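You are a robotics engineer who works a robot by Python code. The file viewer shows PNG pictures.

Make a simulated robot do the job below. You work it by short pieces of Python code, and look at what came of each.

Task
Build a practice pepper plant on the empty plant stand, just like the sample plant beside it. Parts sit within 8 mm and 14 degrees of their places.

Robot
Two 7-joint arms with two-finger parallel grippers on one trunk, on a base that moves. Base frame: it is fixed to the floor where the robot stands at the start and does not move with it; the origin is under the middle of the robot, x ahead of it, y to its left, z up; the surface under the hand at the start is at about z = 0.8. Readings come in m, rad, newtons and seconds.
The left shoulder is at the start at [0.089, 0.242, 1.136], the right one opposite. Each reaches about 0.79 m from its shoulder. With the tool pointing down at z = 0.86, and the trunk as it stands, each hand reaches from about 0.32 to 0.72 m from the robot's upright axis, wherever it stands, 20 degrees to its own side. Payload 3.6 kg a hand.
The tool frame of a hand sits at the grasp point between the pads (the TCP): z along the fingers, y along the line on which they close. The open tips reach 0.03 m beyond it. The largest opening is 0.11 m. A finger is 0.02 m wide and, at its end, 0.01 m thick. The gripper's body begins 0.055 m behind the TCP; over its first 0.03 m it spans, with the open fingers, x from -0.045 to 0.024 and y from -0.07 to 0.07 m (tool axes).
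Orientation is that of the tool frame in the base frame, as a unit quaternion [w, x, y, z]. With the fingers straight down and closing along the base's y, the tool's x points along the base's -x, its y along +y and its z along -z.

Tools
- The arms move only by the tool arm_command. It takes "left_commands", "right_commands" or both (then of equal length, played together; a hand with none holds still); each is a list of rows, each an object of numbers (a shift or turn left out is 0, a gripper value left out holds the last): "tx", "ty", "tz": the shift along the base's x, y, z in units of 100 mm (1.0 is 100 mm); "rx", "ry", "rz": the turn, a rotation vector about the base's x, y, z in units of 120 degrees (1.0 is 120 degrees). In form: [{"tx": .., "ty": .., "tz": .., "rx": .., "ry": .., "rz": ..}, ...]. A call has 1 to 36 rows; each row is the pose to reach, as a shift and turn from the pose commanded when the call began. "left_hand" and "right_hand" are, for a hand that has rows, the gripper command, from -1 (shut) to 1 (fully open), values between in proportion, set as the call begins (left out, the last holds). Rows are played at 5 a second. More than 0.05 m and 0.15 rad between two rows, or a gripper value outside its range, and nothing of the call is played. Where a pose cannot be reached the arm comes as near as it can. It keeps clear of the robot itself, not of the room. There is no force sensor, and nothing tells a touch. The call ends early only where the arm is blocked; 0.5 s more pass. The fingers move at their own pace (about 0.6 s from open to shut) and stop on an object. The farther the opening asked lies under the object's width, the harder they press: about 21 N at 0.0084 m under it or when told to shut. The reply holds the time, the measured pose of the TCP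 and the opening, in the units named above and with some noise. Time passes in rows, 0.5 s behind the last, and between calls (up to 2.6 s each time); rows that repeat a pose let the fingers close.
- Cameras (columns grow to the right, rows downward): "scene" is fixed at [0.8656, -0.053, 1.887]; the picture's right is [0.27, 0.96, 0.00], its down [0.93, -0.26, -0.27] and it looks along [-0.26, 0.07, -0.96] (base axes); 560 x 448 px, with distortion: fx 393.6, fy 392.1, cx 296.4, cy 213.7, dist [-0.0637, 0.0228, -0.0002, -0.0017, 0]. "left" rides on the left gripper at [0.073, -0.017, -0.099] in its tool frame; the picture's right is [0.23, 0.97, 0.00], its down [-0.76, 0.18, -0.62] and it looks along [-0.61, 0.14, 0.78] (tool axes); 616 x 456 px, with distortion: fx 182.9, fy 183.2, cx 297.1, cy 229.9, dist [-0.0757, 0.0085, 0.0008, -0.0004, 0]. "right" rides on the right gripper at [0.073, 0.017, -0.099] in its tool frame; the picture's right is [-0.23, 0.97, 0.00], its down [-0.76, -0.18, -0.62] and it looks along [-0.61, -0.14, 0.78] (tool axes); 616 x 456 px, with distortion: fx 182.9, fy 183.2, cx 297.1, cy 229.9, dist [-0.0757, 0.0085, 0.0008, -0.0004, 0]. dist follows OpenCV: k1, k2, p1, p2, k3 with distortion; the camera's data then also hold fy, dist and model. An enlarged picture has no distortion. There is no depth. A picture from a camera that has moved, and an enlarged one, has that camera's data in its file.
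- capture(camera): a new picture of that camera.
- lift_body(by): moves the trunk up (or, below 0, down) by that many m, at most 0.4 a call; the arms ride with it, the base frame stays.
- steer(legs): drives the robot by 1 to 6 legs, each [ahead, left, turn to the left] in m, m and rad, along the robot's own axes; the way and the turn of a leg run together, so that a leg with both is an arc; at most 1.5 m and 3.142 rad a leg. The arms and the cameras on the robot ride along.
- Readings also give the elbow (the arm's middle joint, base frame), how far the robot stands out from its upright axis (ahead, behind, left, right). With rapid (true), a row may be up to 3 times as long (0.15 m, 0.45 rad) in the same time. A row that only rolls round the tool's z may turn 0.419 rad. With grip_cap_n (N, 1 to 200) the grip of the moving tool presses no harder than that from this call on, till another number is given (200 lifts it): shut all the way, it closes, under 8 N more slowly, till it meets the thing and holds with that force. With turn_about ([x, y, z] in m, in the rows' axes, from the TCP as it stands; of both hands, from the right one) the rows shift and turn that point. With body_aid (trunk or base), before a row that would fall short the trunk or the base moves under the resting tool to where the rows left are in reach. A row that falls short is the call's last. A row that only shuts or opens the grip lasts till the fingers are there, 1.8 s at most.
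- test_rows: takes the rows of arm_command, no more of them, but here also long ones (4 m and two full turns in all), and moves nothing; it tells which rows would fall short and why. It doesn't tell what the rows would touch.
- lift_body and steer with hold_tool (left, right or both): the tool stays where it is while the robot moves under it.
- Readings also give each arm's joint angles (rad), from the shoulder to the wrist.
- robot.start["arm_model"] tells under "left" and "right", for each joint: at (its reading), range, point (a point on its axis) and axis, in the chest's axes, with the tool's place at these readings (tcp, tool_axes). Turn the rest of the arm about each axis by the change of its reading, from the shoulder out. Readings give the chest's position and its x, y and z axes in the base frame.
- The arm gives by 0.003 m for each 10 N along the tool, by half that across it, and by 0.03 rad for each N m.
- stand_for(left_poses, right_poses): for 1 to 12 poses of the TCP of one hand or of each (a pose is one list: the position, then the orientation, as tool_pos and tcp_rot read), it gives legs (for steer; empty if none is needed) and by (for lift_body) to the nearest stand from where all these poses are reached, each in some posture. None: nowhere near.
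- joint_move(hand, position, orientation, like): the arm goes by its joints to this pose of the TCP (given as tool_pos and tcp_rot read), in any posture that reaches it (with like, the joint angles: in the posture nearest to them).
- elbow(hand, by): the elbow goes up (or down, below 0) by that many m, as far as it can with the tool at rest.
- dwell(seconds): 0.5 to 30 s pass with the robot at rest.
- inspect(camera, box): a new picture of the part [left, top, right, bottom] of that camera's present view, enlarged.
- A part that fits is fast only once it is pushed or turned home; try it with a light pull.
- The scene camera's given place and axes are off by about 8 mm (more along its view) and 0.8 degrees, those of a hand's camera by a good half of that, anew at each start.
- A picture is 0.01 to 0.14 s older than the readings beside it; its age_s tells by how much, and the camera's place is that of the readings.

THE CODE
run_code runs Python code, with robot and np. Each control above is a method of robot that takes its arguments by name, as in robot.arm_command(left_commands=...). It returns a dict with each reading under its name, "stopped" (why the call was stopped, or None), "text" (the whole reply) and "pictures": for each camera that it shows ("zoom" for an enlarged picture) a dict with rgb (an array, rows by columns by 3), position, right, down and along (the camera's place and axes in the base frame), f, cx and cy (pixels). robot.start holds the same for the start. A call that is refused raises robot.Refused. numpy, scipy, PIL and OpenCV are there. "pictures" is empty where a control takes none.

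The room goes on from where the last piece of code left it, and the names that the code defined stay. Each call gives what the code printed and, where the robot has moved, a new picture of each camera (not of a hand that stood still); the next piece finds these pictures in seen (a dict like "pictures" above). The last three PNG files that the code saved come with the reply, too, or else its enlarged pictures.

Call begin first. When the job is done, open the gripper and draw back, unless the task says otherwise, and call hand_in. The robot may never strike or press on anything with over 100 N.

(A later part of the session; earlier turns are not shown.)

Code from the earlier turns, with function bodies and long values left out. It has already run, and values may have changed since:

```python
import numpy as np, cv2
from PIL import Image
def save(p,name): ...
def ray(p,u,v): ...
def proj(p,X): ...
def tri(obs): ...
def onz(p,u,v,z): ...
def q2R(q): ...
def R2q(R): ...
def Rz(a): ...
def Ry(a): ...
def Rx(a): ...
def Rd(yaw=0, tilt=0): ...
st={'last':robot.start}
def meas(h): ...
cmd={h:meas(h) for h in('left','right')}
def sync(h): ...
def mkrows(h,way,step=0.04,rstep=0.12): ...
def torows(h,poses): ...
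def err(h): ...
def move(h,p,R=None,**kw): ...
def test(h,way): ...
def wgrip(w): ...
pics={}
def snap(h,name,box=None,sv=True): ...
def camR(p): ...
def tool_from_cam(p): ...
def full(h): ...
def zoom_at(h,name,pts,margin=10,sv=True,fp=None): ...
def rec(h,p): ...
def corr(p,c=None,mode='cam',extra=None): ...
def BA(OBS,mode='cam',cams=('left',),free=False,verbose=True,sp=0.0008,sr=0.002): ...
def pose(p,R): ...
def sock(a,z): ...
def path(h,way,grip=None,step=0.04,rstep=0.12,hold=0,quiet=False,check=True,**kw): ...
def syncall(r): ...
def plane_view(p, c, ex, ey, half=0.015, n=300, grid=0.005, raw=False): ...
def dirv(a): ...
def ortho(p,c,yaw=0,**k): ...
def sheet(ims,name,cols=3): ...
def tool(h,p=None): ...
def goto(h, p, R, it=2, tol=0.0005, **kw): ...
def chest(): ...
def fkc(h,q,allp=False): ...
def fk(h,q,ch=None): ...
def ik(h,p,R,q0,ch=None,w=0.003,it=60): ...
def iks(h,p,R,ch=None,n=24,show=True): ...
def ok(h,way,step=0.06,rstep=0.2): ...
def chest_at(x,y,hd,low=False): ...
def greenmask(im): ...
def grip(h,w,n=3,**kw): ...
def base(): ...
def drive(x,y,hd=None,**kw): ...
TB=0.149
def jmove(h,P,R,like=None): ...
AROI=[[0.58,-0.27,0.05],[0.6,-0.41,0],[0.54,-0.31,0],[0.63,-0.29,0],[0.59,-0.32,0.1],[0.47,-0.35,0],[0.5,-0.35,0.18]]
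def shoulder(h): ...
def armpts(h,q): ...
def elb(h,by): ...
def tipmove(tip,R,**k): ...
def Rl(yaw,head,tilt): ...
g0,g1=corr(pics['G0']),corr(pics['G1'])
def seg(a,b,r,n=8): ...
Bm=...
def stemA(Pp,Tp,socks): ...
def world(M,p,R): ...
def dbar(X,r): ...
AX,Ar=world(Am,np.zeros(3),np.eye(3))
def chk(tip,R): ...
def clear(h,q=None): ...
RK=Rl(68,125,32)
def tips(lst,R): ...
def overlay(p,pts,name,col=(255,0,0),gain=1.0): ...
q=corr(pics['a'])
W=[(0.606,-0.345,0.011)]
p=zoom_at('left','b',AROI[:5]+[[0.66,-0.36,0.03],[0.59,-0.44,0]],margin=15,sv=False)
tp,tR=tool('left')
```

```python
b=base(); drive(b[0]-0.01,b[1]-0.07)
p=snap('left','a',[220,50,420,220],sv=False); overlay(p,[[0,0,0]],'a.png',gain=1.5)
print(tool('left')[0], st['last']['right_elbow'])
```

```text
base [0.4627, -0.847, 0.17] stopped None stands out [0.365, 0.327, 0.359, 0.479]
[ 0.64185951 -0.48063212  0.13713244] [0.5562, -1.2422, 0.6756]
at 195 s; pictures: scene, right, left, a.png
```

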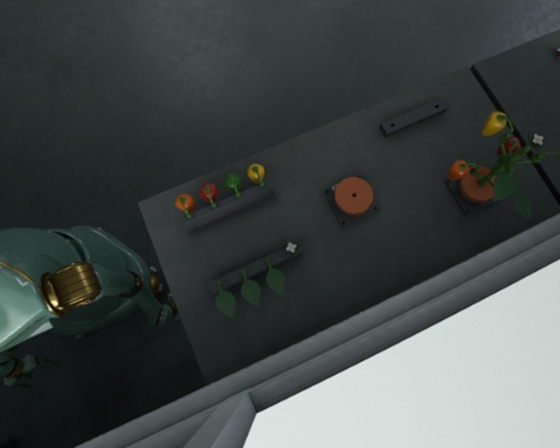

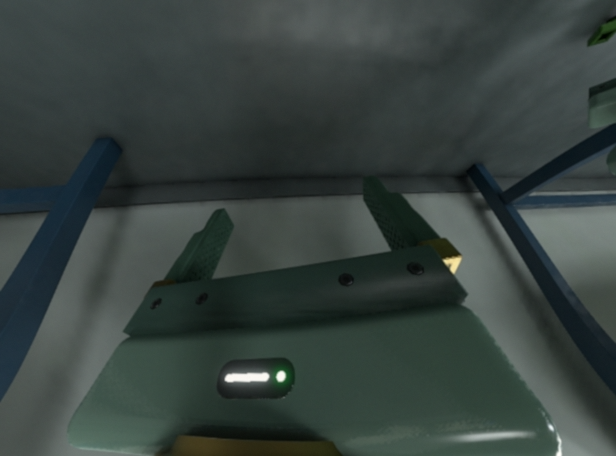

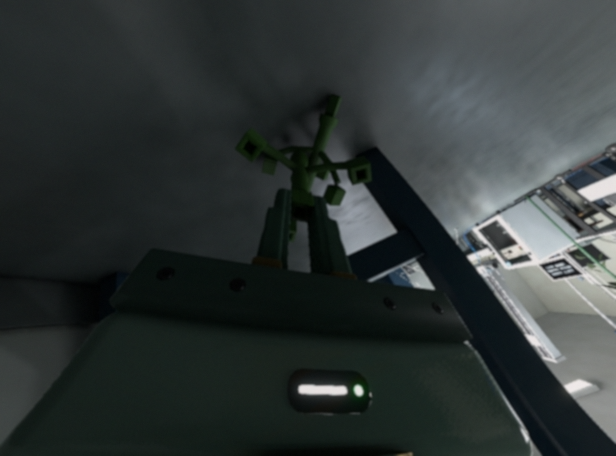

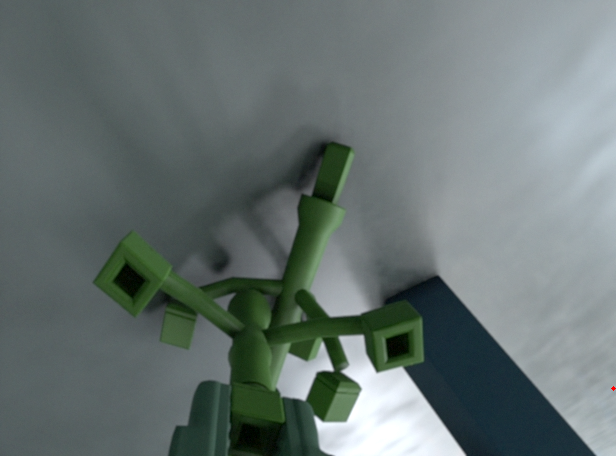

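```python
elb('right',-0.15); print(st['last']['right_elbow'],st['last']['stands out'])
b=base(); drive(b[0]-0.06,b[1]-0.07)
p=snap('left','a',[220,50,420,220],sv=False); overlay(p,[[0,0,0]],'a.png',gain=1.5)
b=base(); drive(b[0]-0.12,b[1]-0.07)
p=snap('left','b',[220,50,420,220],sv=False); overlay(p,[[0,0,0]],'b.png',gain=1.5)
print(tool('left')[0], st['last']['right_elbow'])
```

```text
[0.4999, -1.1664, 0.6708] [0.364, 0.327, 0.358, 0.384]
base [0.4082, -0.9147, 0.165] stopped None stands out [0.365, 0.297, 0.358, 0.384]
base [0.2812, -0.9842, 0.165] stopped None stands out [0.365, 0.282, 0.359, 0.384]
[ 0.45984251 -0.62011731  0.13651753] [0.3168, -1.3046, 0.6741]
at 199 s; pictures: scene, right, left, a.png, b.png
```

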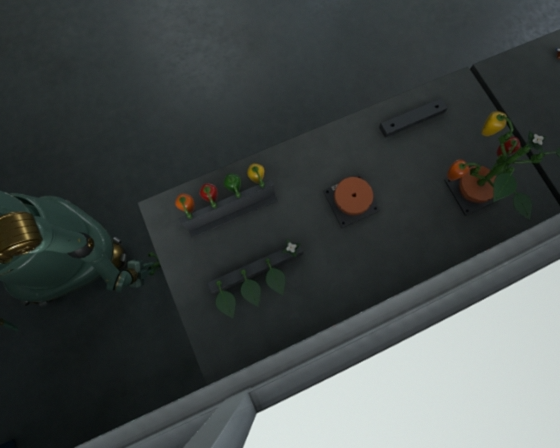

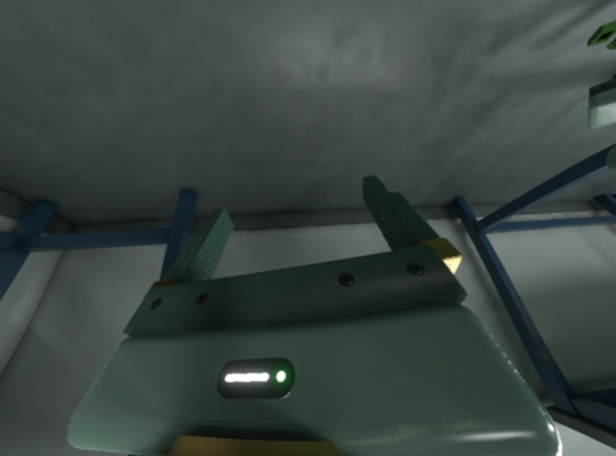

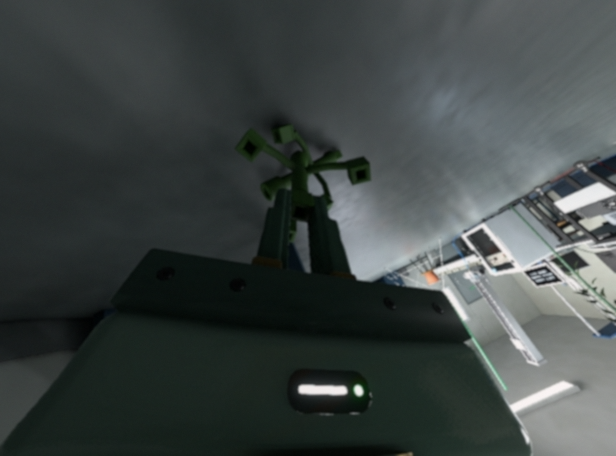

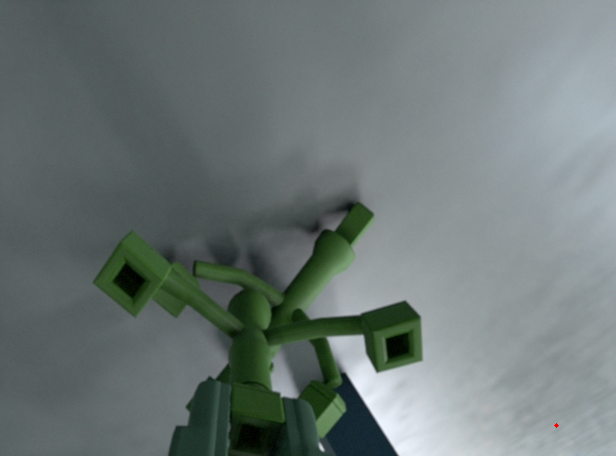

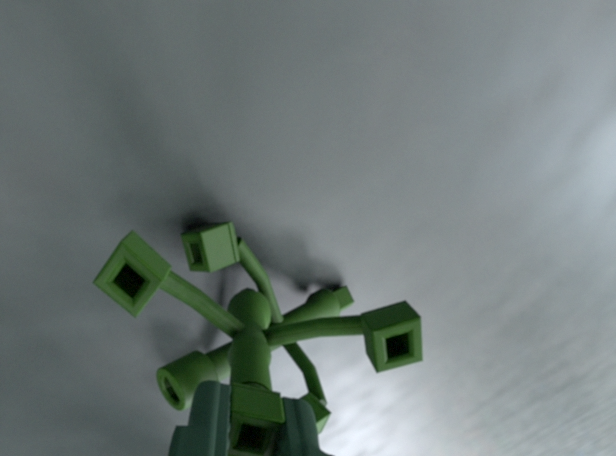

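```python
b=base(); drive(b[0]-0.13,b[1]-0.0)
p=snap('left','a',[220,70,420,240],sv=False); overlay(p,[[0,0,0]],'a.png',gain=1.5)
b=base(); drive(b[0]-0.13,b[1]+0.0)
p=snap('left','b',[220,70,420,240],sv=False); overlay(p,[[0,0,0]],'b.png',gain=1.5)
print(tool('left')[0], st['last']['right_elbow'])
```

```text
base [0.1524, -0.9814, 0.161] stopped None stands out [0.365, 0.275, 0.359, 0.384]
base [0.0182, -0.9841, 0.166] stopped None stands out [0.365, 0.296, 0.359, 0.384]
[ 0.19893397 -0.6201178   0.1355186 ] [0.0549, -1.3055, 0.6725]
at 201 s; pictures: scene, right, left, a.png, b.png
```

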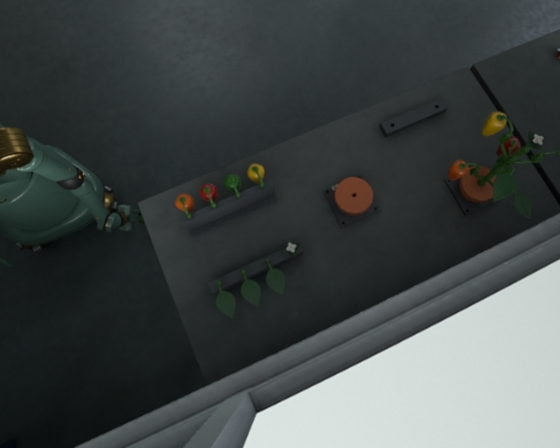

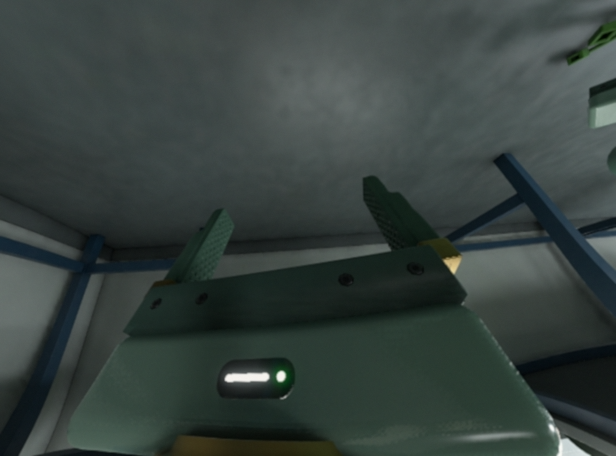

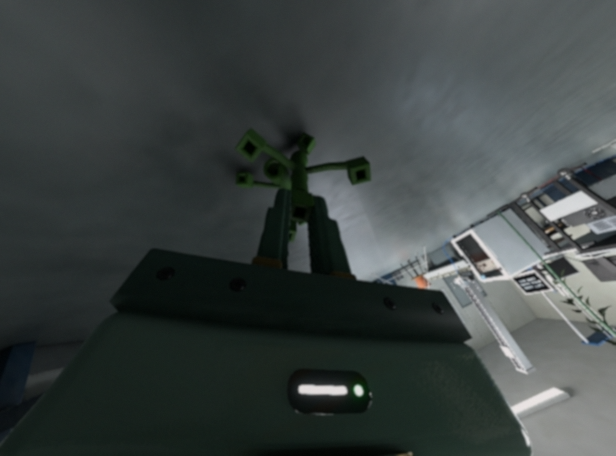

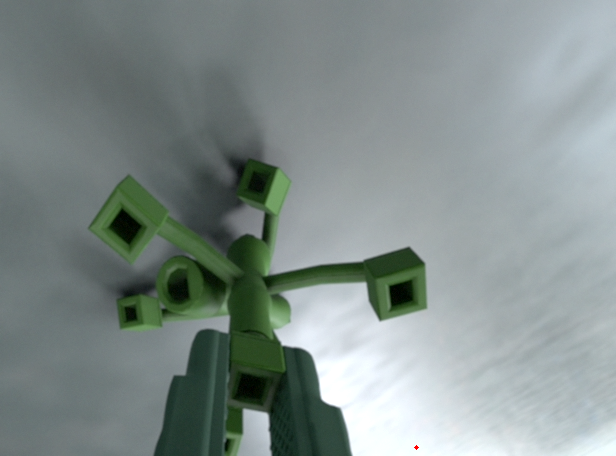

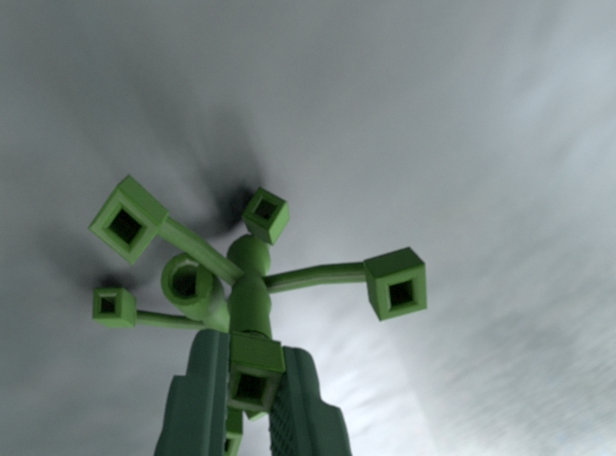

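```python
p0,R0=cmd['left']
move('left',p0-0.04*R0[:,2]+[0,0,0.005],R0,step=0.006)
move('left',p0-0.06*R0[:,2]+[0,0,0.07],R0,step=0.012)
Ac=np.array([0.16,-0.55,0.04])
AR=[Ac+[dx,dy,0] for dx in(-.07,.07) for dy in(-.08,.08)]
p=zoom_at('left','H0',AR,margin=5)
move('left',[0.27,-0.56,0.26],Rl(68,125,10),step=0.02)
p=zoom_at('left','H1',AR,margin=5)
```

```text
left pos [0.2089, -0.6388, 0.1758] err [-2.  -2.  -0.1] [-0.06  0.06  0.12] w 0.0158 q [0.208, 0.045, -0.173, 1.03, -0.152, -1.304, 1.899]
left pos [0.218, -0.6453, 0.2587] err [1.1 0.2 0.8] [-0.06  0.06  0.12] w 0.0158 q [-0.002, -0.007, -0.089, 1.546, -0.059, -1.616, 1.798]
left pos [0.2717, -0.5596, 0.26] err [1.7 0.4 0. ] [-0.04  0.03  0.15] w 0.0158 q [0.056, 0.248, 0.072, 1.567, 0.504, -1.393, 1.415]
at 207 s; pictures: scene, left, H0.png, H1.png
```

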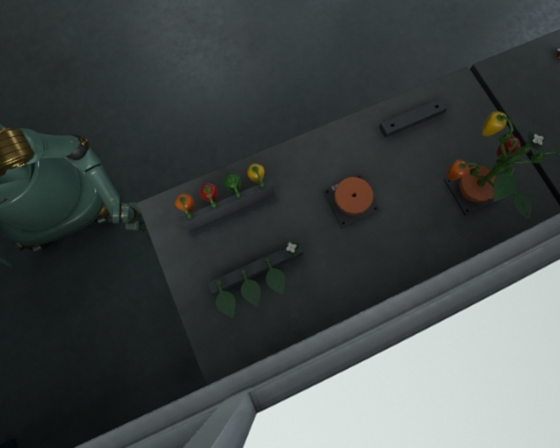

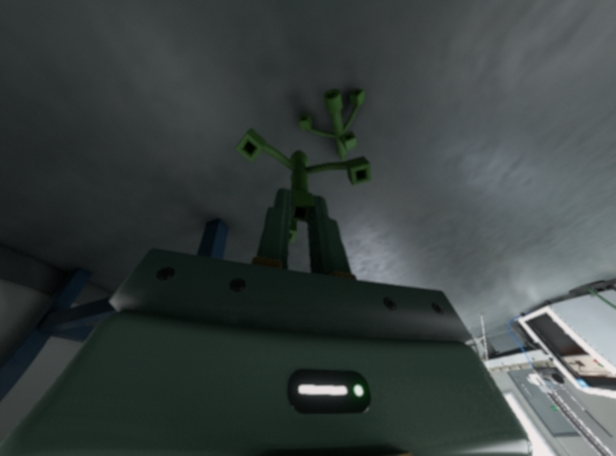

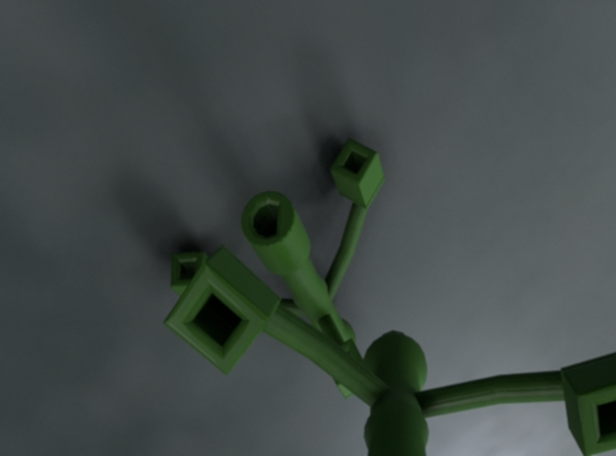

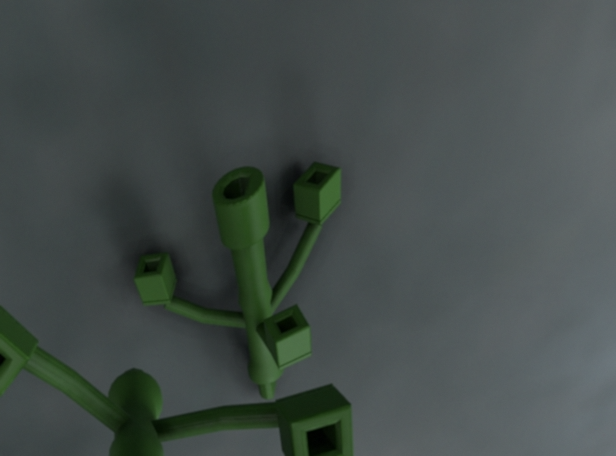

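```python
h0,h1=corr(pics['H0']),corr(pics['H1'])
top=tri([(h0,268,220),(h1,238,187)]); s2=tri([(h0,355,161),(h1,319,177)]); s1=tri([(h0,187,272),(h1,153,266)])
up=onz(h1,287,324,0.087); print(top,s1,s2,up,onz(h1,267,396,0.004))
az=np.degrees(np.arctan2(*(s1[0]-s2[0])[1::-1]))-90; print('top azimuth',az, np.degrees(np.arctan2(*(top[0]-up)[1::-1])))
```

```text
(array([ 0.1945, -0.5906,  0.0528]), [np.float64(0.1), np.float64(0.1)]) (array([ 0.2319, -0.5581,  0.0201]), [np.float64(0.7), np.float64(0.7)]) (array([ 0.1441, -0.5813,  0.0164]), [np.float64(0.3), np.float64(0.3)]) [ 0.18   -0.5419  0.087 ] [ 0.1611 -0.4644  0.004 ]
top azimuth -75.19863402030846 -73.41955928559068
at 207 s; pictures: none, as the robot has not moved
```

```python
b=base()
move('left',[b[0]+0.26,b[1]+0.33,0.36],Rd(20,15),step=0.03)
drive(-0.25,-0.92,100)
b=base(); Hb=Rz(np.degrees(b[2]))
def loc(x,y,z): 
    b=base(); return np.array([b[0],b[1],0])+Rz(np.degrees(b[2]))@np.array([x,y,z])
iks('right',loc(0.255,-0.30,0.104),Rd(-75),n=16)
print(st['last']['right_joint angles'],st['last']['right_tool_pos'])
```

```text
left pos [0.2791, -0.6552, 0.3608] err [ 0.8 -1.   0.8] [-0.1   0.17 -0.04] w 0.0158 q [-0.262, 0.483, -0.211, 2.128, 0.337, -1.213, 1.033]
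base [-0.2457, -0.9222, 1.766] stopped None stands out [0.364, 0.308, 0.452, 0.384]
  q [ 0.65  0.37 -1.68  0.56  0.45 -0.23 -1.87] margin 0.53 elbow [ 0.03 -0.63  0.58]
  q [ 0.49  0.34 -1.06  0.56 -2.75  0.32  0.49] margin 0.11 elbow [ 0.03 -0.66  0.58]
  q [ 0.53 -0.15  1.21  0.56  0.01 -0.48  2.09] margin 0.25 elbow [-0.07 -0.67  0.57]
  q [ 0.69 -0.16  1.82  0.56  2.74  0.44 -1.72] margin 0.13 elbow [-0.08 -0.64  0.57]
[-0.37, 0.276, -0.152, 2.103, 0.262, -0.853, 0.257] [-0.0797, -0.5787, 0.3604]
at 215 s; pictures: scene, right, left
```

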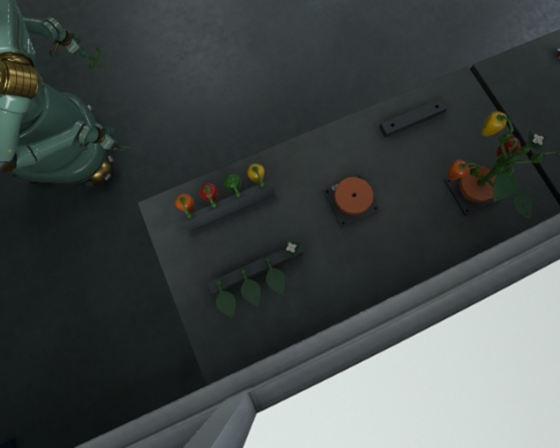

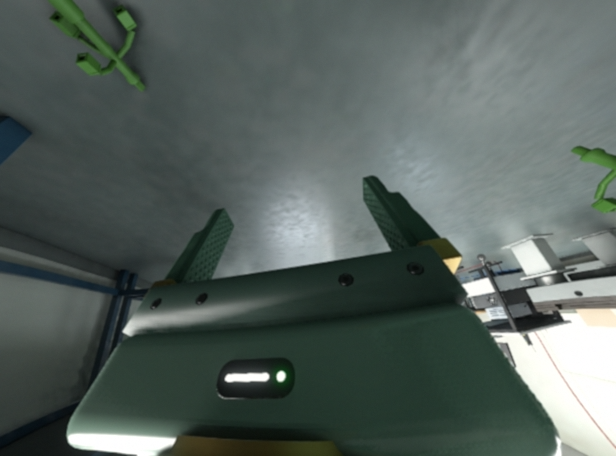

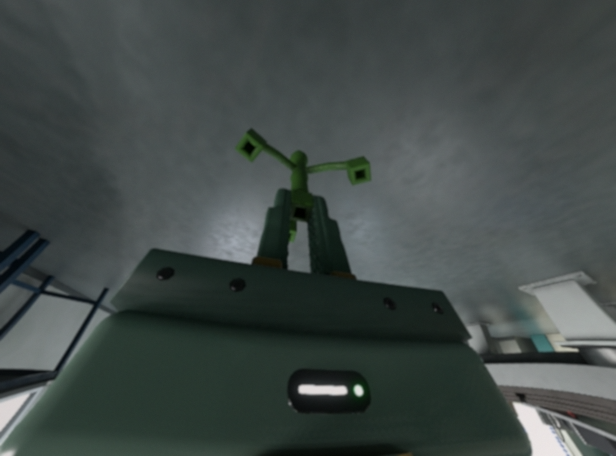

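```python
path('right',[(loc(0.32,-0.32,0.30),Rd(170)),(loc(0.30,-0.32,0.24),Rd(230))],grip=wgrip(0.05))
print(st['last']['right_elbow'])
test('right',[(loc(0.28,-0.31,0.2),Rd(285)),(loc(0.255,-0.30,0.13),Rd(285)),(loc(0.255,-0.30,0.104),Rd(285))])
print(st['last']['text'])
```

```text
right pos [0.0103, -0.5652, 0.2414] err [0.3 0.6 1.4] [-0.21 -0.1  -0.2 ] w 0.0494 q [0.293, 0.805, -0.878, 1.566, 0.621, -0.937, -1.168]
[0.1668, -0.6743, 0.6517]
every row is in reach
t: 219.2
left_tool_pos: [-0.5837, -0.6717, 0.3596]
left_tcp_rot: [-0.072, 0.821, -0.556, -0.107]
left_gripper_width: 0.0158
left_joint angles: [-0.262, 0.483, -0.209, 2.124, 0.337, -1.21, 1.031]
left_elbow: [-0.6252, -0.9706, 0.6655]
right_tool_pos: [0.0103, -0.5652, 0.2414]
right_tcp_rot: [0.002, 0.907, 0.421, 0.0]
right_gripper_width: 0.0494
right_joint angles: [0.293, 0.805, -0.878, 1.566, 0.621, -0.937, -1.168]
right_elbow: [0.1668, -0.6743, 0.6517]
right joints allow a turn about the tool's z of: [3.491, -3.142]
trunk travel left (down, up): [-0.004, 0.759]
robot x, y, heading: [-0.2457, -0.9222, 1.766]
stands out: [0.365, 0.308, 0.452, 0.529]
chest position: [-0.2821, -0.7383, 0.8913]
chest axes: [[-0.1665, 0.8431, -0.5113], [-0.9811, -0.1938, 0.0001], [-0.099, 0.5016, 0.8594]]
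at 219 s; pictures: scene, right
```

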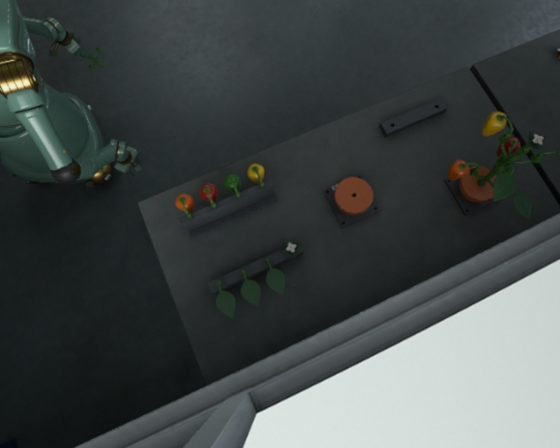

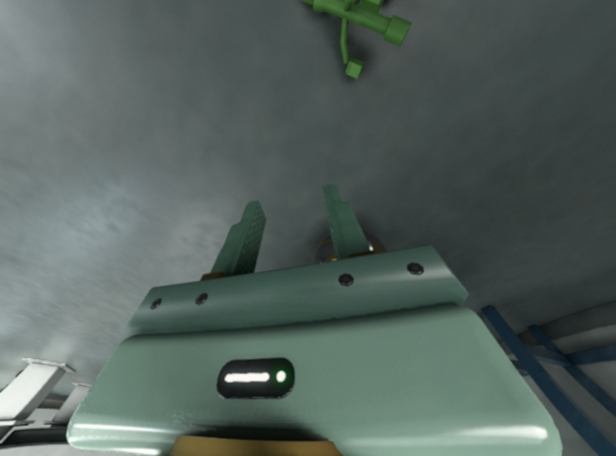

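```python
move('right',loc(0.27,-0.31,0.20),Rd(285))
upc=np.array([0.179,-0.534,0.084])
b=base(); t=upc-Rz(np.degrees(b[2]))@np.array([0.265,-0.305,0])
drive(t[0]-0.03,t[1]-0.03)
AR=[upc+[dx,dy,-0.04] for dx in(-.06,.06) for dy in(-.06,.08)]
p=zoom_at('right','J0',AR,margin=5)
```

```text
right pos [0.0063, -0.596, 0.1991] err [ 0.3  1.2 -0.9] [-0.16 -0.02 -0.21] w 0.0494 q [0.475, 0.777, -1.25, 1.384, 0.471, -0.74, -1.901]
base [-0.099, -0.8816, 1.768] stopped None stands out [0.37, 0.315, 0.453, 0.512]
at 223 s; pictures: scene, right, left, J0.png
```

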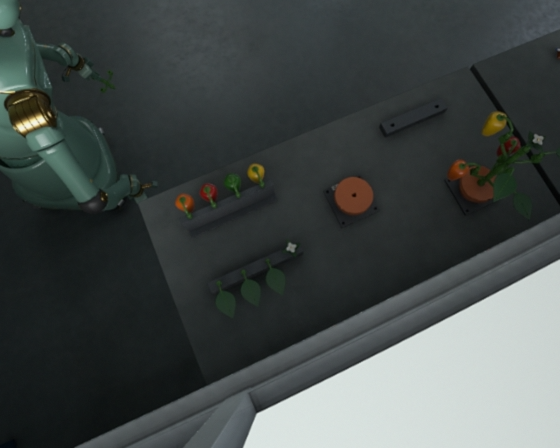

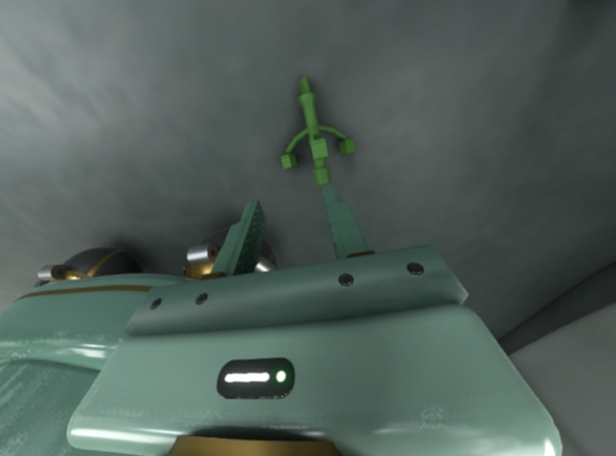

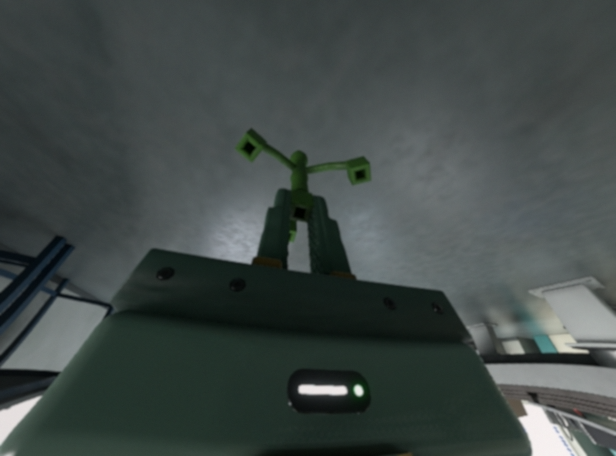

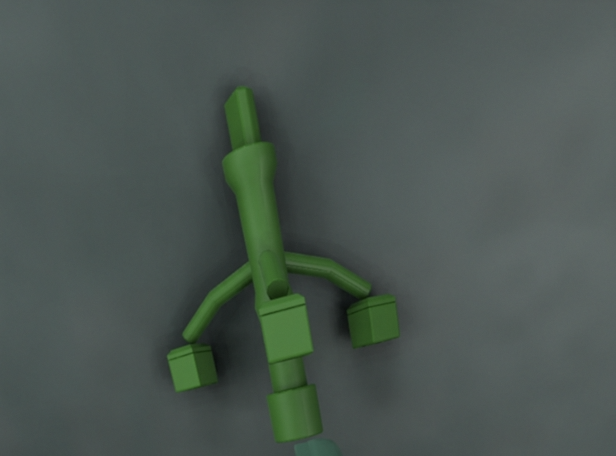

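```python
drive(t[0]+0.003,t[1]+0.005)
print(st['last']['trunk travel left (down, up)'],shoulder('right'))
move('right',[0.179,-0.534,0.15],Rd(285),step=0.015)
p=zoom_at('right','J1',AR,margin=5)
print(st['last']['trunk travel left (down, up)'])
```

```text
base [-0.0613, -0.844, 1.772] stopped None stands out [0.37, 0.307, 0.452, 0.513]
[-0.004, 0.759] [ 0.13067914 -0.60303608  0.88063242]
right pos [0.1788, -0.5354, 0.1517] err [-0.2 -1.4  1.7] [-0.09  0.07  0.11] w 0.0494 q [0.501, 0.609, -1.286, 1.079, 0.421, -0.574, -1.965]
[-0.004, 0.759]
at 225 s; pictures: scene, right, left, J1.png
```

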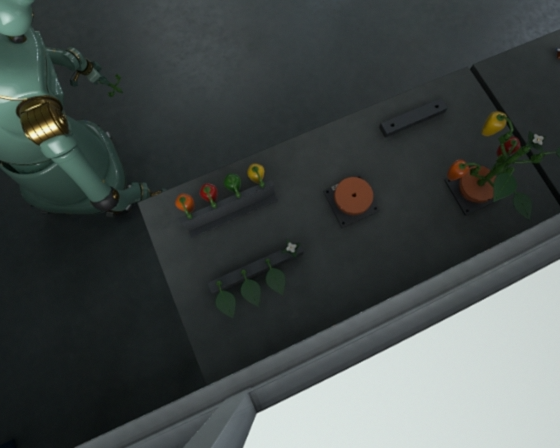

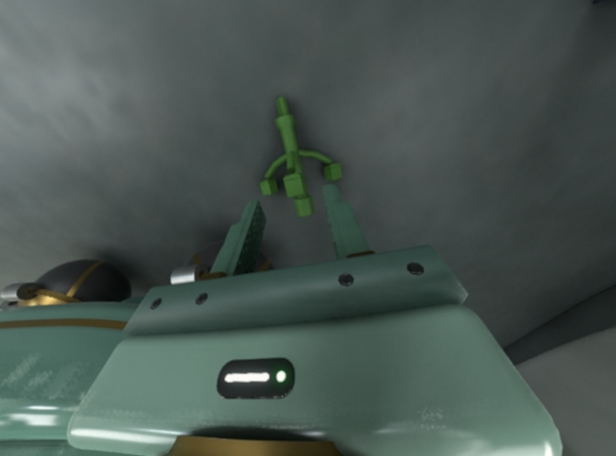

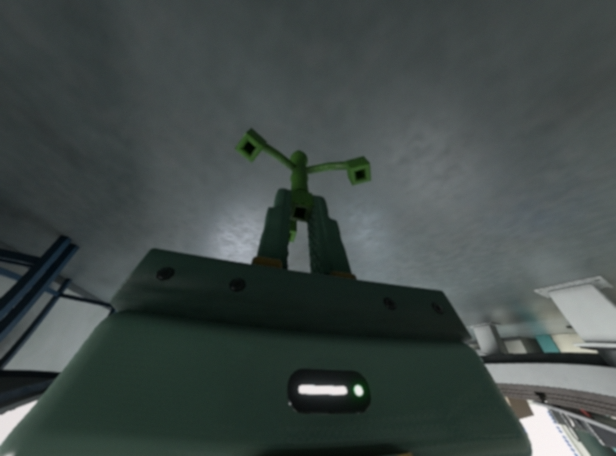

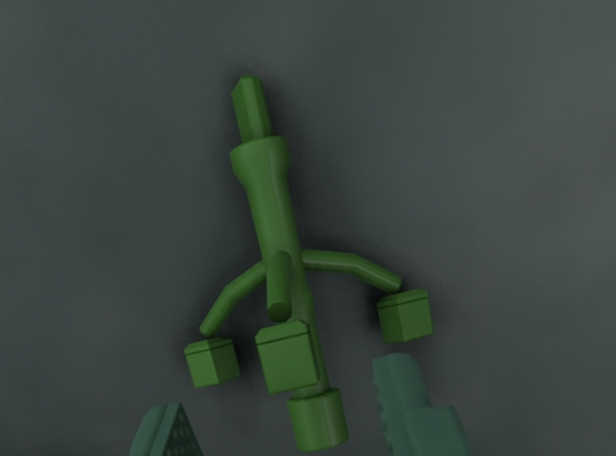

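```python
j0,j1=corr(pics['J0']),corr(pics['J1'])
cs=[tri([(j0,*a),(j1,*b_)]) for a,b_ in[((260,315),(256,345)),((305,305),(309,333)),((312,351),(317,381)),((267,362),(267,394))]]
for c_ in cs: print(c_)
F=np.array([c_[0] for c_ in cs]); fc=F.mean(0); print(fc)
u=(F[2]+F[3]-F[0]-F[1]); u/=np.linalg.norm(u); print(u,np.degrees(np.arctan2(u[1],u[0])))
pg=onz(j1,246,80,0.005); tt=onz(j1,321,442,0.055); print(pg,tt,np.degrees(np.arctan2(*(tt-pg)[1::-1])))
n=np.array([-0.375*0.259,0.375*0.966,0.927]); ctr=fc-0.0078*n-0.001*u; print('centre',ctr)
move('right',[ctr[0],ctr[1],0.125],Rd(285),step=0.008)
test('right',[([ctr[0],ctr[1],0.101],Rd(285))])
```

```text
(array([ 0.169 , -0.5282,  0.0983]), [np.float64(0.1), np.float64(0.1)])
(array([ 0.1846, -0.5255,  0.0943]), [np.float64(0.2), np.float64(0.2)])
(array([ 0.1878, -0.5388,  0.0995]), [np.float64(0.1), np.float64(0.1)])
(array([ 0.1724, -0.5425,  0.1018]), [np.float64(0.1), np.float64(0.1)])
[ 0.17845  -0.53375   0.098475]
[ 0.22235839 -0.92986235  0.29310878] -76.55138494831354
[ 0.1605 -0.4685  0.005 ] [ 0.1933 -0.5905  0.055 ] -74.95172436771955
centre [ 0.17898522 -0.53564569  0.09095129]
right pos [0.1778, -0.5371, 0.1264] err [-1.2 -1.5  1.4] [-0.09  0.07  0.11] w 0.0494 q [0.539, 0.499, -1.333, 0.848, 0.435, -0.438, -2.037]
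every row is in reach
at 226 s; pictures: scene, right
```

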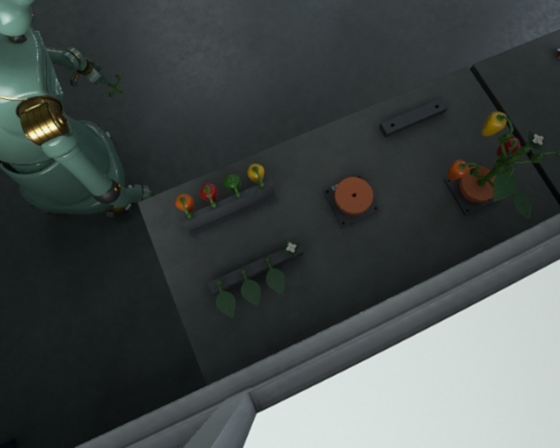

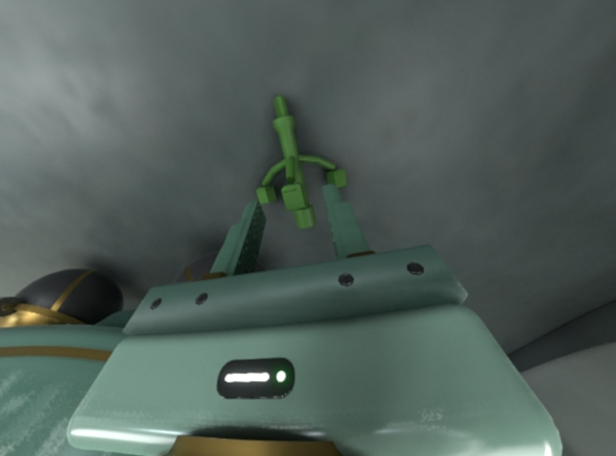

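```python
move('right',[ctr[0],ctr[1]+0.001,0.102],Rd(285),step=0.005)
grip('right',0.028)
print(tool('right')[0])
p=zoom_at('right','a',[ctr],margin=55)
```

```text
right pos [0.1793, -0.5353, 0.1028] err [ 0.3 -0.7  0.8] [-0.09  0.07  0.11] w 0.0494 q [0.607, 0.354, -1.471, 0.529, 0.592, -0.244, -2.189]
width 0.0277
[ 0.17890474 -0.53448064  0.10117421]
at 229 s; pictures: scene, right, a.png
```

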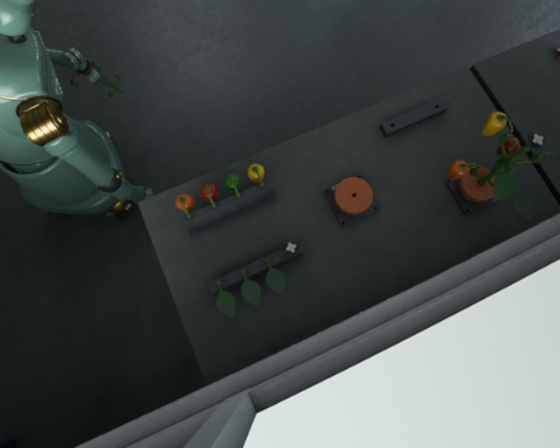

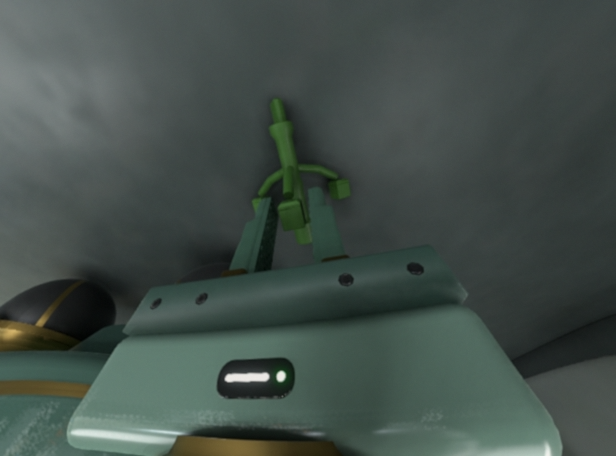

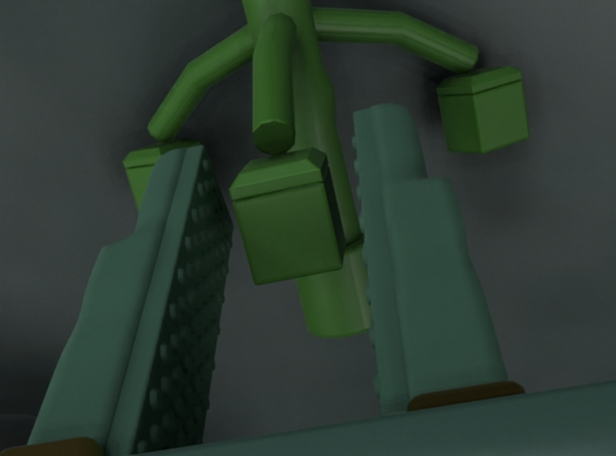

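```python
grip('right',0.019); grip('right',None,n=4)
p=snap('right','a',[220,80,380,260]); gA=tool_from_cam(p); pics['GA']=p
move('right',[ctr[0],ctr[1],0.15],Rd(285),step=0.006)
p=snap('right','b',[220,80,380,260])
```

```text
width 0.0187
width 0.0156
right pos [0.1788, -0.5364, 0.1515] err [-0.2 -0.8  1.5] [-0.07 -0.09  0.27] w 0.0156 q [0.508, 0.607, -1.302, 1.07, 0.419, -0.567, -1.955]
at 233 s; pictures: scene, right, a.png, b.png
```

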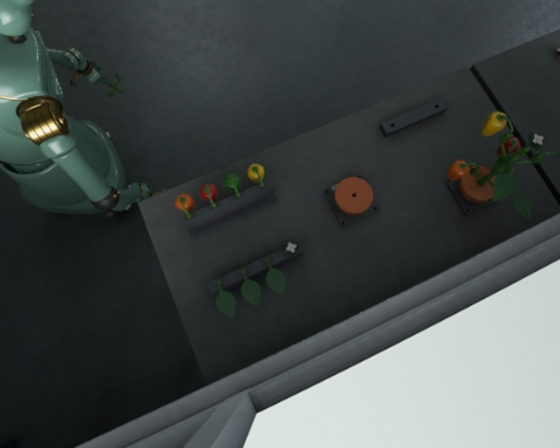

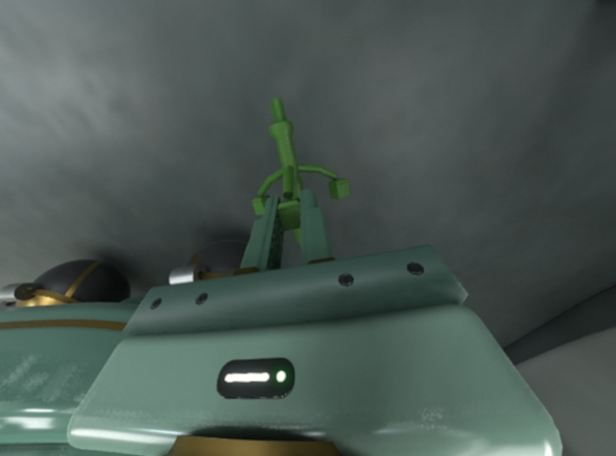

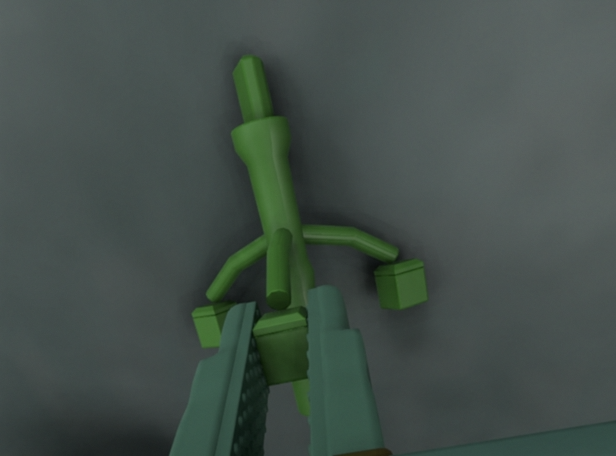

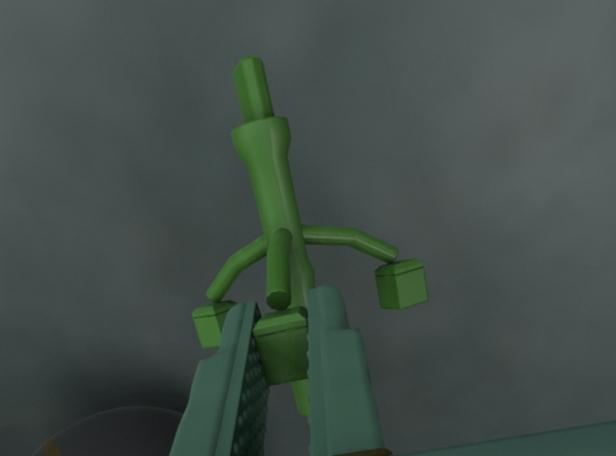

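```python
path('right',[(loc(0.29,-0.32,0.22),Rd(285)),(loc(0.34,-0.33,0.34),Rd(200)),(loc(0.38,-0.30,0.36),Rd(120,15))],step=0.025,rstep=0.1)
drive(-0.42,-0.35,11.5)
drive(-0.45,0.0)
r=robot.lift_body(by=0.258); syncall(r); print(r['text'])
```

```text
right pos [0.1577, -0.4114, 0.3611] err [0.  0.6 1.1] [-0.01 -0.12 -0.28] w 0.0156 q [0.0, 0.747, -0.309, 2.014, 0.679, -1.152, 0.576]
base [-0.4288, -0.3565, 0.169] stopped None stands out [0.415, 0.301, 0.452, 0.525]
base [-0.4417, -0.0008, 0.163] stopped None stands out [0.415, 0.311, 0.452, 0.525]
t: 257.3
left_tool_pos: [-0.1857, 0.3279, 0.6191]
left_tcp_rot: [0.127, -0.173, 0.976, 0.021]
left_gripper_width: 0.0158
left_joint angles: [-0.265, 0.257, -0.086, 1.95, 0.517, -1.456, 0.796]
left_elbow: [-0.5198, 0.3084, 0.8622]
right_tool_pos: [-0.0161, -0.2412, 0.6187]
right_tcp_rot: [0.129, -0.239, 0.962, 0.031]
right_gripper_width: 0.0156
right_joint angles: [0.101, 0.735, -0.511, 1.747, 0.874, -1.227, 0.555]
right_elbow: [-0.2778, -0.4198, 0.9013]
trunk travel left (down, up): [-0.262, 0.501]
robot x, y, heading: [-0.4416, -0.0012, 0.163]
stands out: [0.415, 0.311, 0.378, 0.519]
chest position: [-0.3774, 0.0069, 1.1478]
chest axes: [[0.9691, 0.1627, -0.1854], [-0.1656, 0.9862, 0.0001], [0.1828, 0.0307, 0.9827]]
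at 257 s; pictures: scene, right, left
```

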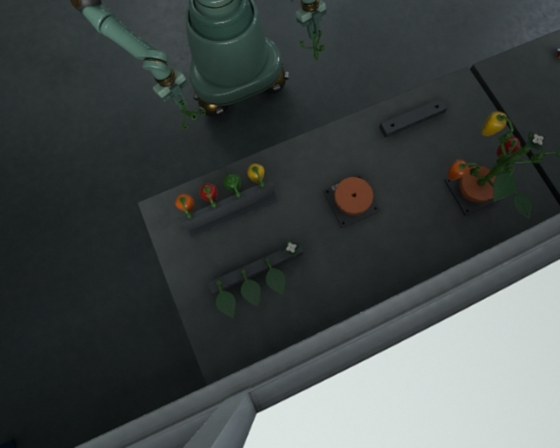

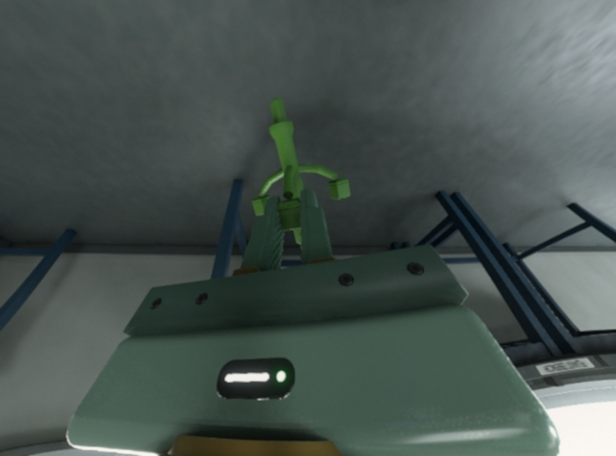

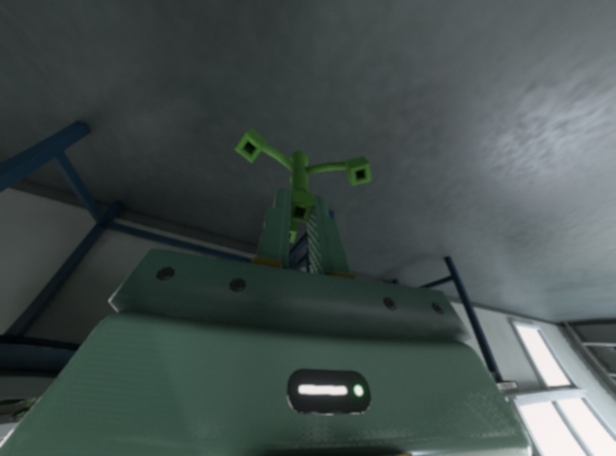

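```python
wl=[(loc(0.42,0.26,0.78),Rd(9,15)),(loc(0.46,0.26,0.95),Rd(9,5)),(loc(0.44,0.24,1.10),Rd(9,0))]
wr=[(loc(0.50,-0.24,0.80),Rd(30,35)),(loc(0.56,-0.14,1.0),Rd(45,55)),(loc(0.55,-0.08,1.12),Rd(55,68))]
test('left',wl); test('right',wr)
iks('right',loc(0.55,-0.08,1.12),Rd(55,68),n=12)
path('left',wl,step=0.03); path('right',wr,step=0.03,rstep=0.1)
print(st['last']['left_elbow'],st['last']['right_elbow'])
```

```text
every row is in reach
every row is in reach
  q [ 1.15  0.59 -0.64  2.11  1.33 -1.36  0.71] margin 0.41 elbow [-0.06 -0.35  1.01]
  q [ 2.02  0.88 -1.72  2.11 -2.39  0.62 -2.38] margin 0.4 elbow [-0.07 -0.41  1.2 ]
  q [-0.72  2.38  0.93  2.11  0.61 -0.36  1.61] margin 0.19 elbow [-0.09 -0.39  1.28]
  q [ 1.    0.36 -0.39  2.11 -2.77  1.64  2.79] margin 0.09 elbow [-0.07 -0.29  0.96]
left pos [-0.0452, 0.307, 1.098] err [ 1.2 -0.  -2. ] [0.22 0.13 0.29] w 0.0158 q [2.133, 0.916, -1.557, 1.951, 2.691, -2.22, 1.854]
right pos [0.115, 0.0106, 1.1202] err [0.9 1.5 0.2] [-0.25  0.13  0.2 ] w 0.0156 q [1.044, 0.438, -0.463, 2.105, 1.356, -1.559, 0.661]
[-0.2384, 0.5078, 1.2215] [-0.0681, -0.3059, 0.9755]
at 269 s; pictures: scene, right, left
```

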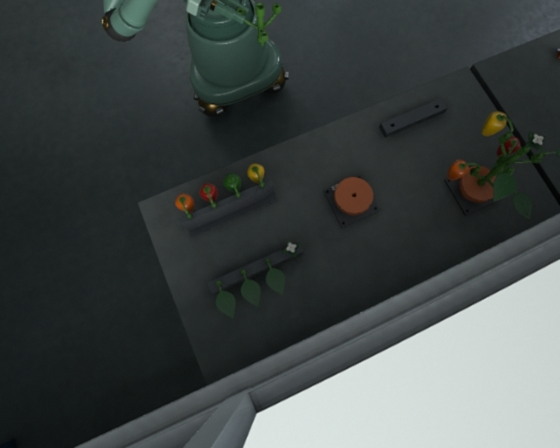

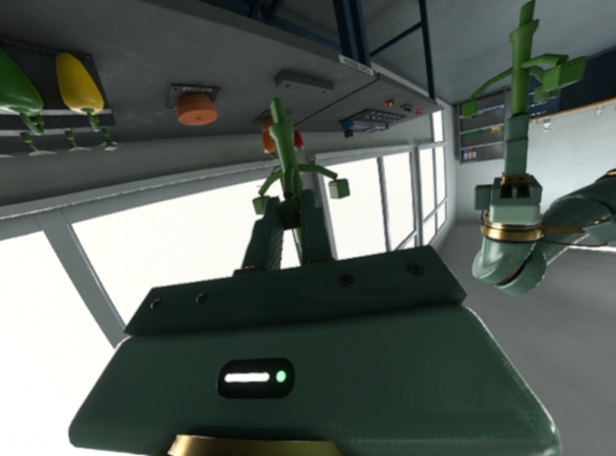

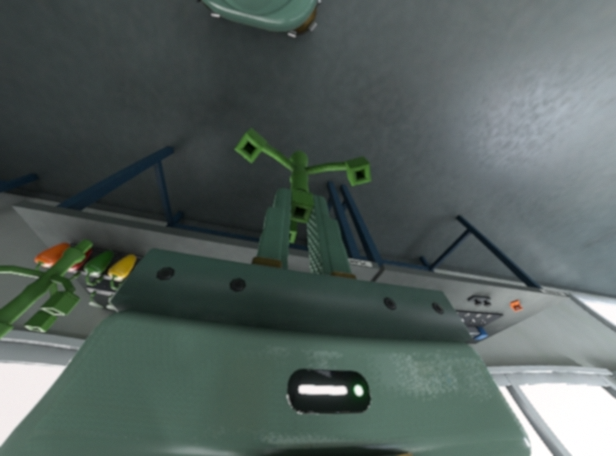

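```python
elb('right',0.2); print(st['last']['right_elbow'],st['last']['right_joint angles'],err('right'))
drive(-0.3,0.07,11)
drive(0.02,0.115)
print(st['last']['text'])
HO=[[0.385,0.39,0.825],[0.365,0.54,0.825]]
p=zoom_at('left','K0',HO,margin=20)
```

```text
[-0.0668, -0.4138, 1.1733] [1.878, 0.885, -1.56, 2.103, 1.138, -0.702, 0.99] (array([0.6, 1.4, 0. ]), array([-0.25,  0.13,  0.2 ]))
base [-0.2983, 0.0706, 0.19] stopped None stands out [0.587, 0.304, 0.535, 0.528]
base [0.0217, 0.1162, 0.194] stopped None stands out [0.588, 0.32, 0.536, 0.527]
t: 278.9
left_tool_pos: [0.4072, 0.4377, 1.0976]
left_tcp_rot: [0.001, -0.095, 0.995, 0.002]
left_gripper_width: 0.0158
left_joint angles: [2.117, 0.916, -1.555, 1.953, 2.676, -2.211, 1.85]
left_elbow: [0.2054, 0.6347, 1.2247]
right_tool_pos: [0.5777, 0.147, 1.1214]
right_tcp_rot: [0.49, -0.396, 0.73, 0.265]
right_gripper_width: 0.0156
right_joint angles: [1.876, 0.887, -1.559, 2.103, 1.14, -0.703, 0.988]
right_elbow: [0.4075, -0.2804, 1.1764]
trunk travel left (down, up): [-0.264, 0.499]
robot x, y, heading: [0.0217, 0.1162, 0.194]
stands out: [0.588, 0.32, 0.536, 0.527]
chest position: [0.084, 0.1297, 1.1509]
chest axes: [[0.9643, 0.1919, -0.1823], [-0.1952, 0.9808, -0.0002], [0.1788, 0.0358, 0.9832]]
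at 279 s; pictures: scene, right, left, K0.png
```

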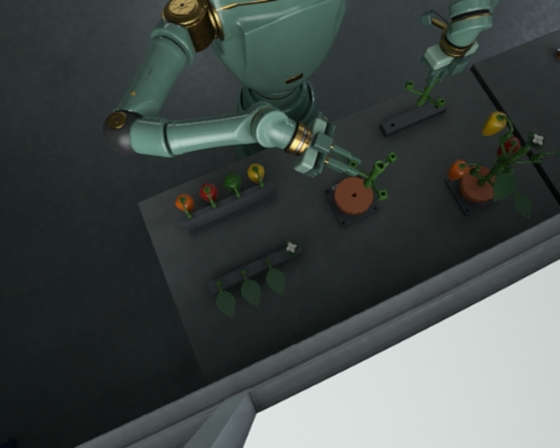

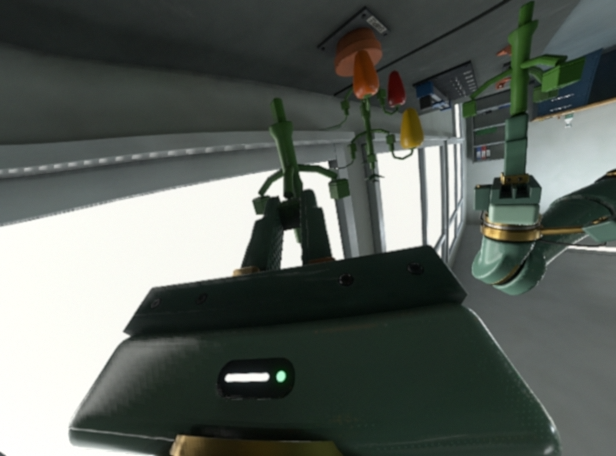

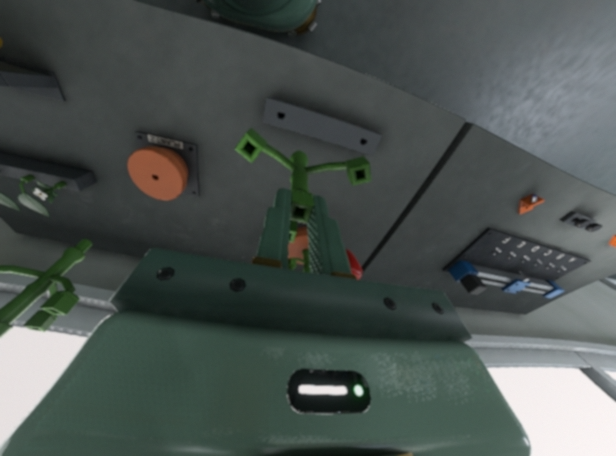

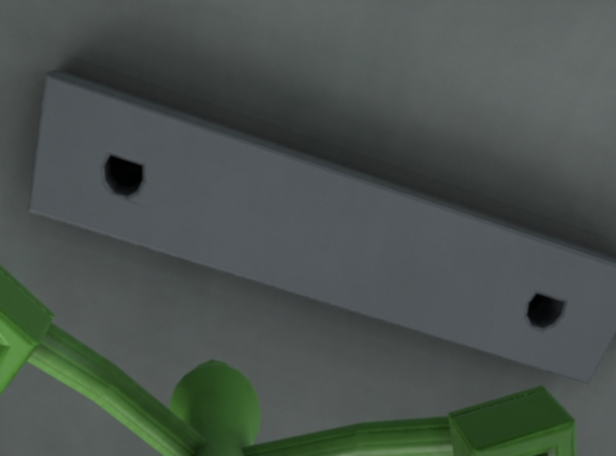

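```python
move('right',[0.56,0.20,1.08],Rd(85,55),step=0.02)
ims=[]
for yaw in(9,-81,-171):
    move('left',[0.44,0.39,1.09],Rd(yaw),rstep=0.1)
    if yaw==-81: zoom_at('left','K1',HO,margin=20,sv=False)
    if yaw==-171: zoom_at('left','K2',HO,margin=20)
    tp,tR=tool('left'); tip=tp+TB*tR[:,2]
    p=zoom_at('right','pg%d'%yaw,[tip,tip+[0,0,0.03]],margin=22,sv=False)
    v=tip-p['position']; a=np.degrees(np.arctan2(v[1],v[0])); print('view az',a)
    ims.append(plane_view(p,tip+[0,0,0.012],dirv(a-90),[0,0,1],half=0.022,n=400))
sheet(ims,'a.png')
```

```text
right pos [0.5585, 0.1984, 1.0813] err [-1.5 -1.6  1.3] [-0.14 -0.28  0.1 ] w 0.0156 q [1.864, 0.681, -1.581, 1.778, 2.115, -0.785, -0.099]
left pos [0.4403, 0.3901, 1.0906] err [0.3 0.1 0.6] [ 0.02 -0.23  0.06] w 0.0158 q [2.077, 0.742, -1.55, 1.861, 2.609, -2.147, 1.85]
view az 106.58187716272103
left pos [0.4404, 0.389, 1.0916] err [ 0.4 -1.   1.6] [-0.1   0.24  0.33] w 0.0158 q [1.929, 0.726, -1.351, 1.85, 2.677, -2.354, 0.447]
view az 106.65109909754221
left pos [0.4401, 0.3872, 1.092] err [ 0.1 -2.8  2. ] [0.1  0.24 0.18] w 0.0158 q [1.881, 0.719, -1.316, 1.852, 2.669, -2.384, -1.103]
view az 106.47261984622767
at 289 s; pictures: scene, right, left, K2.png, a.png
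```

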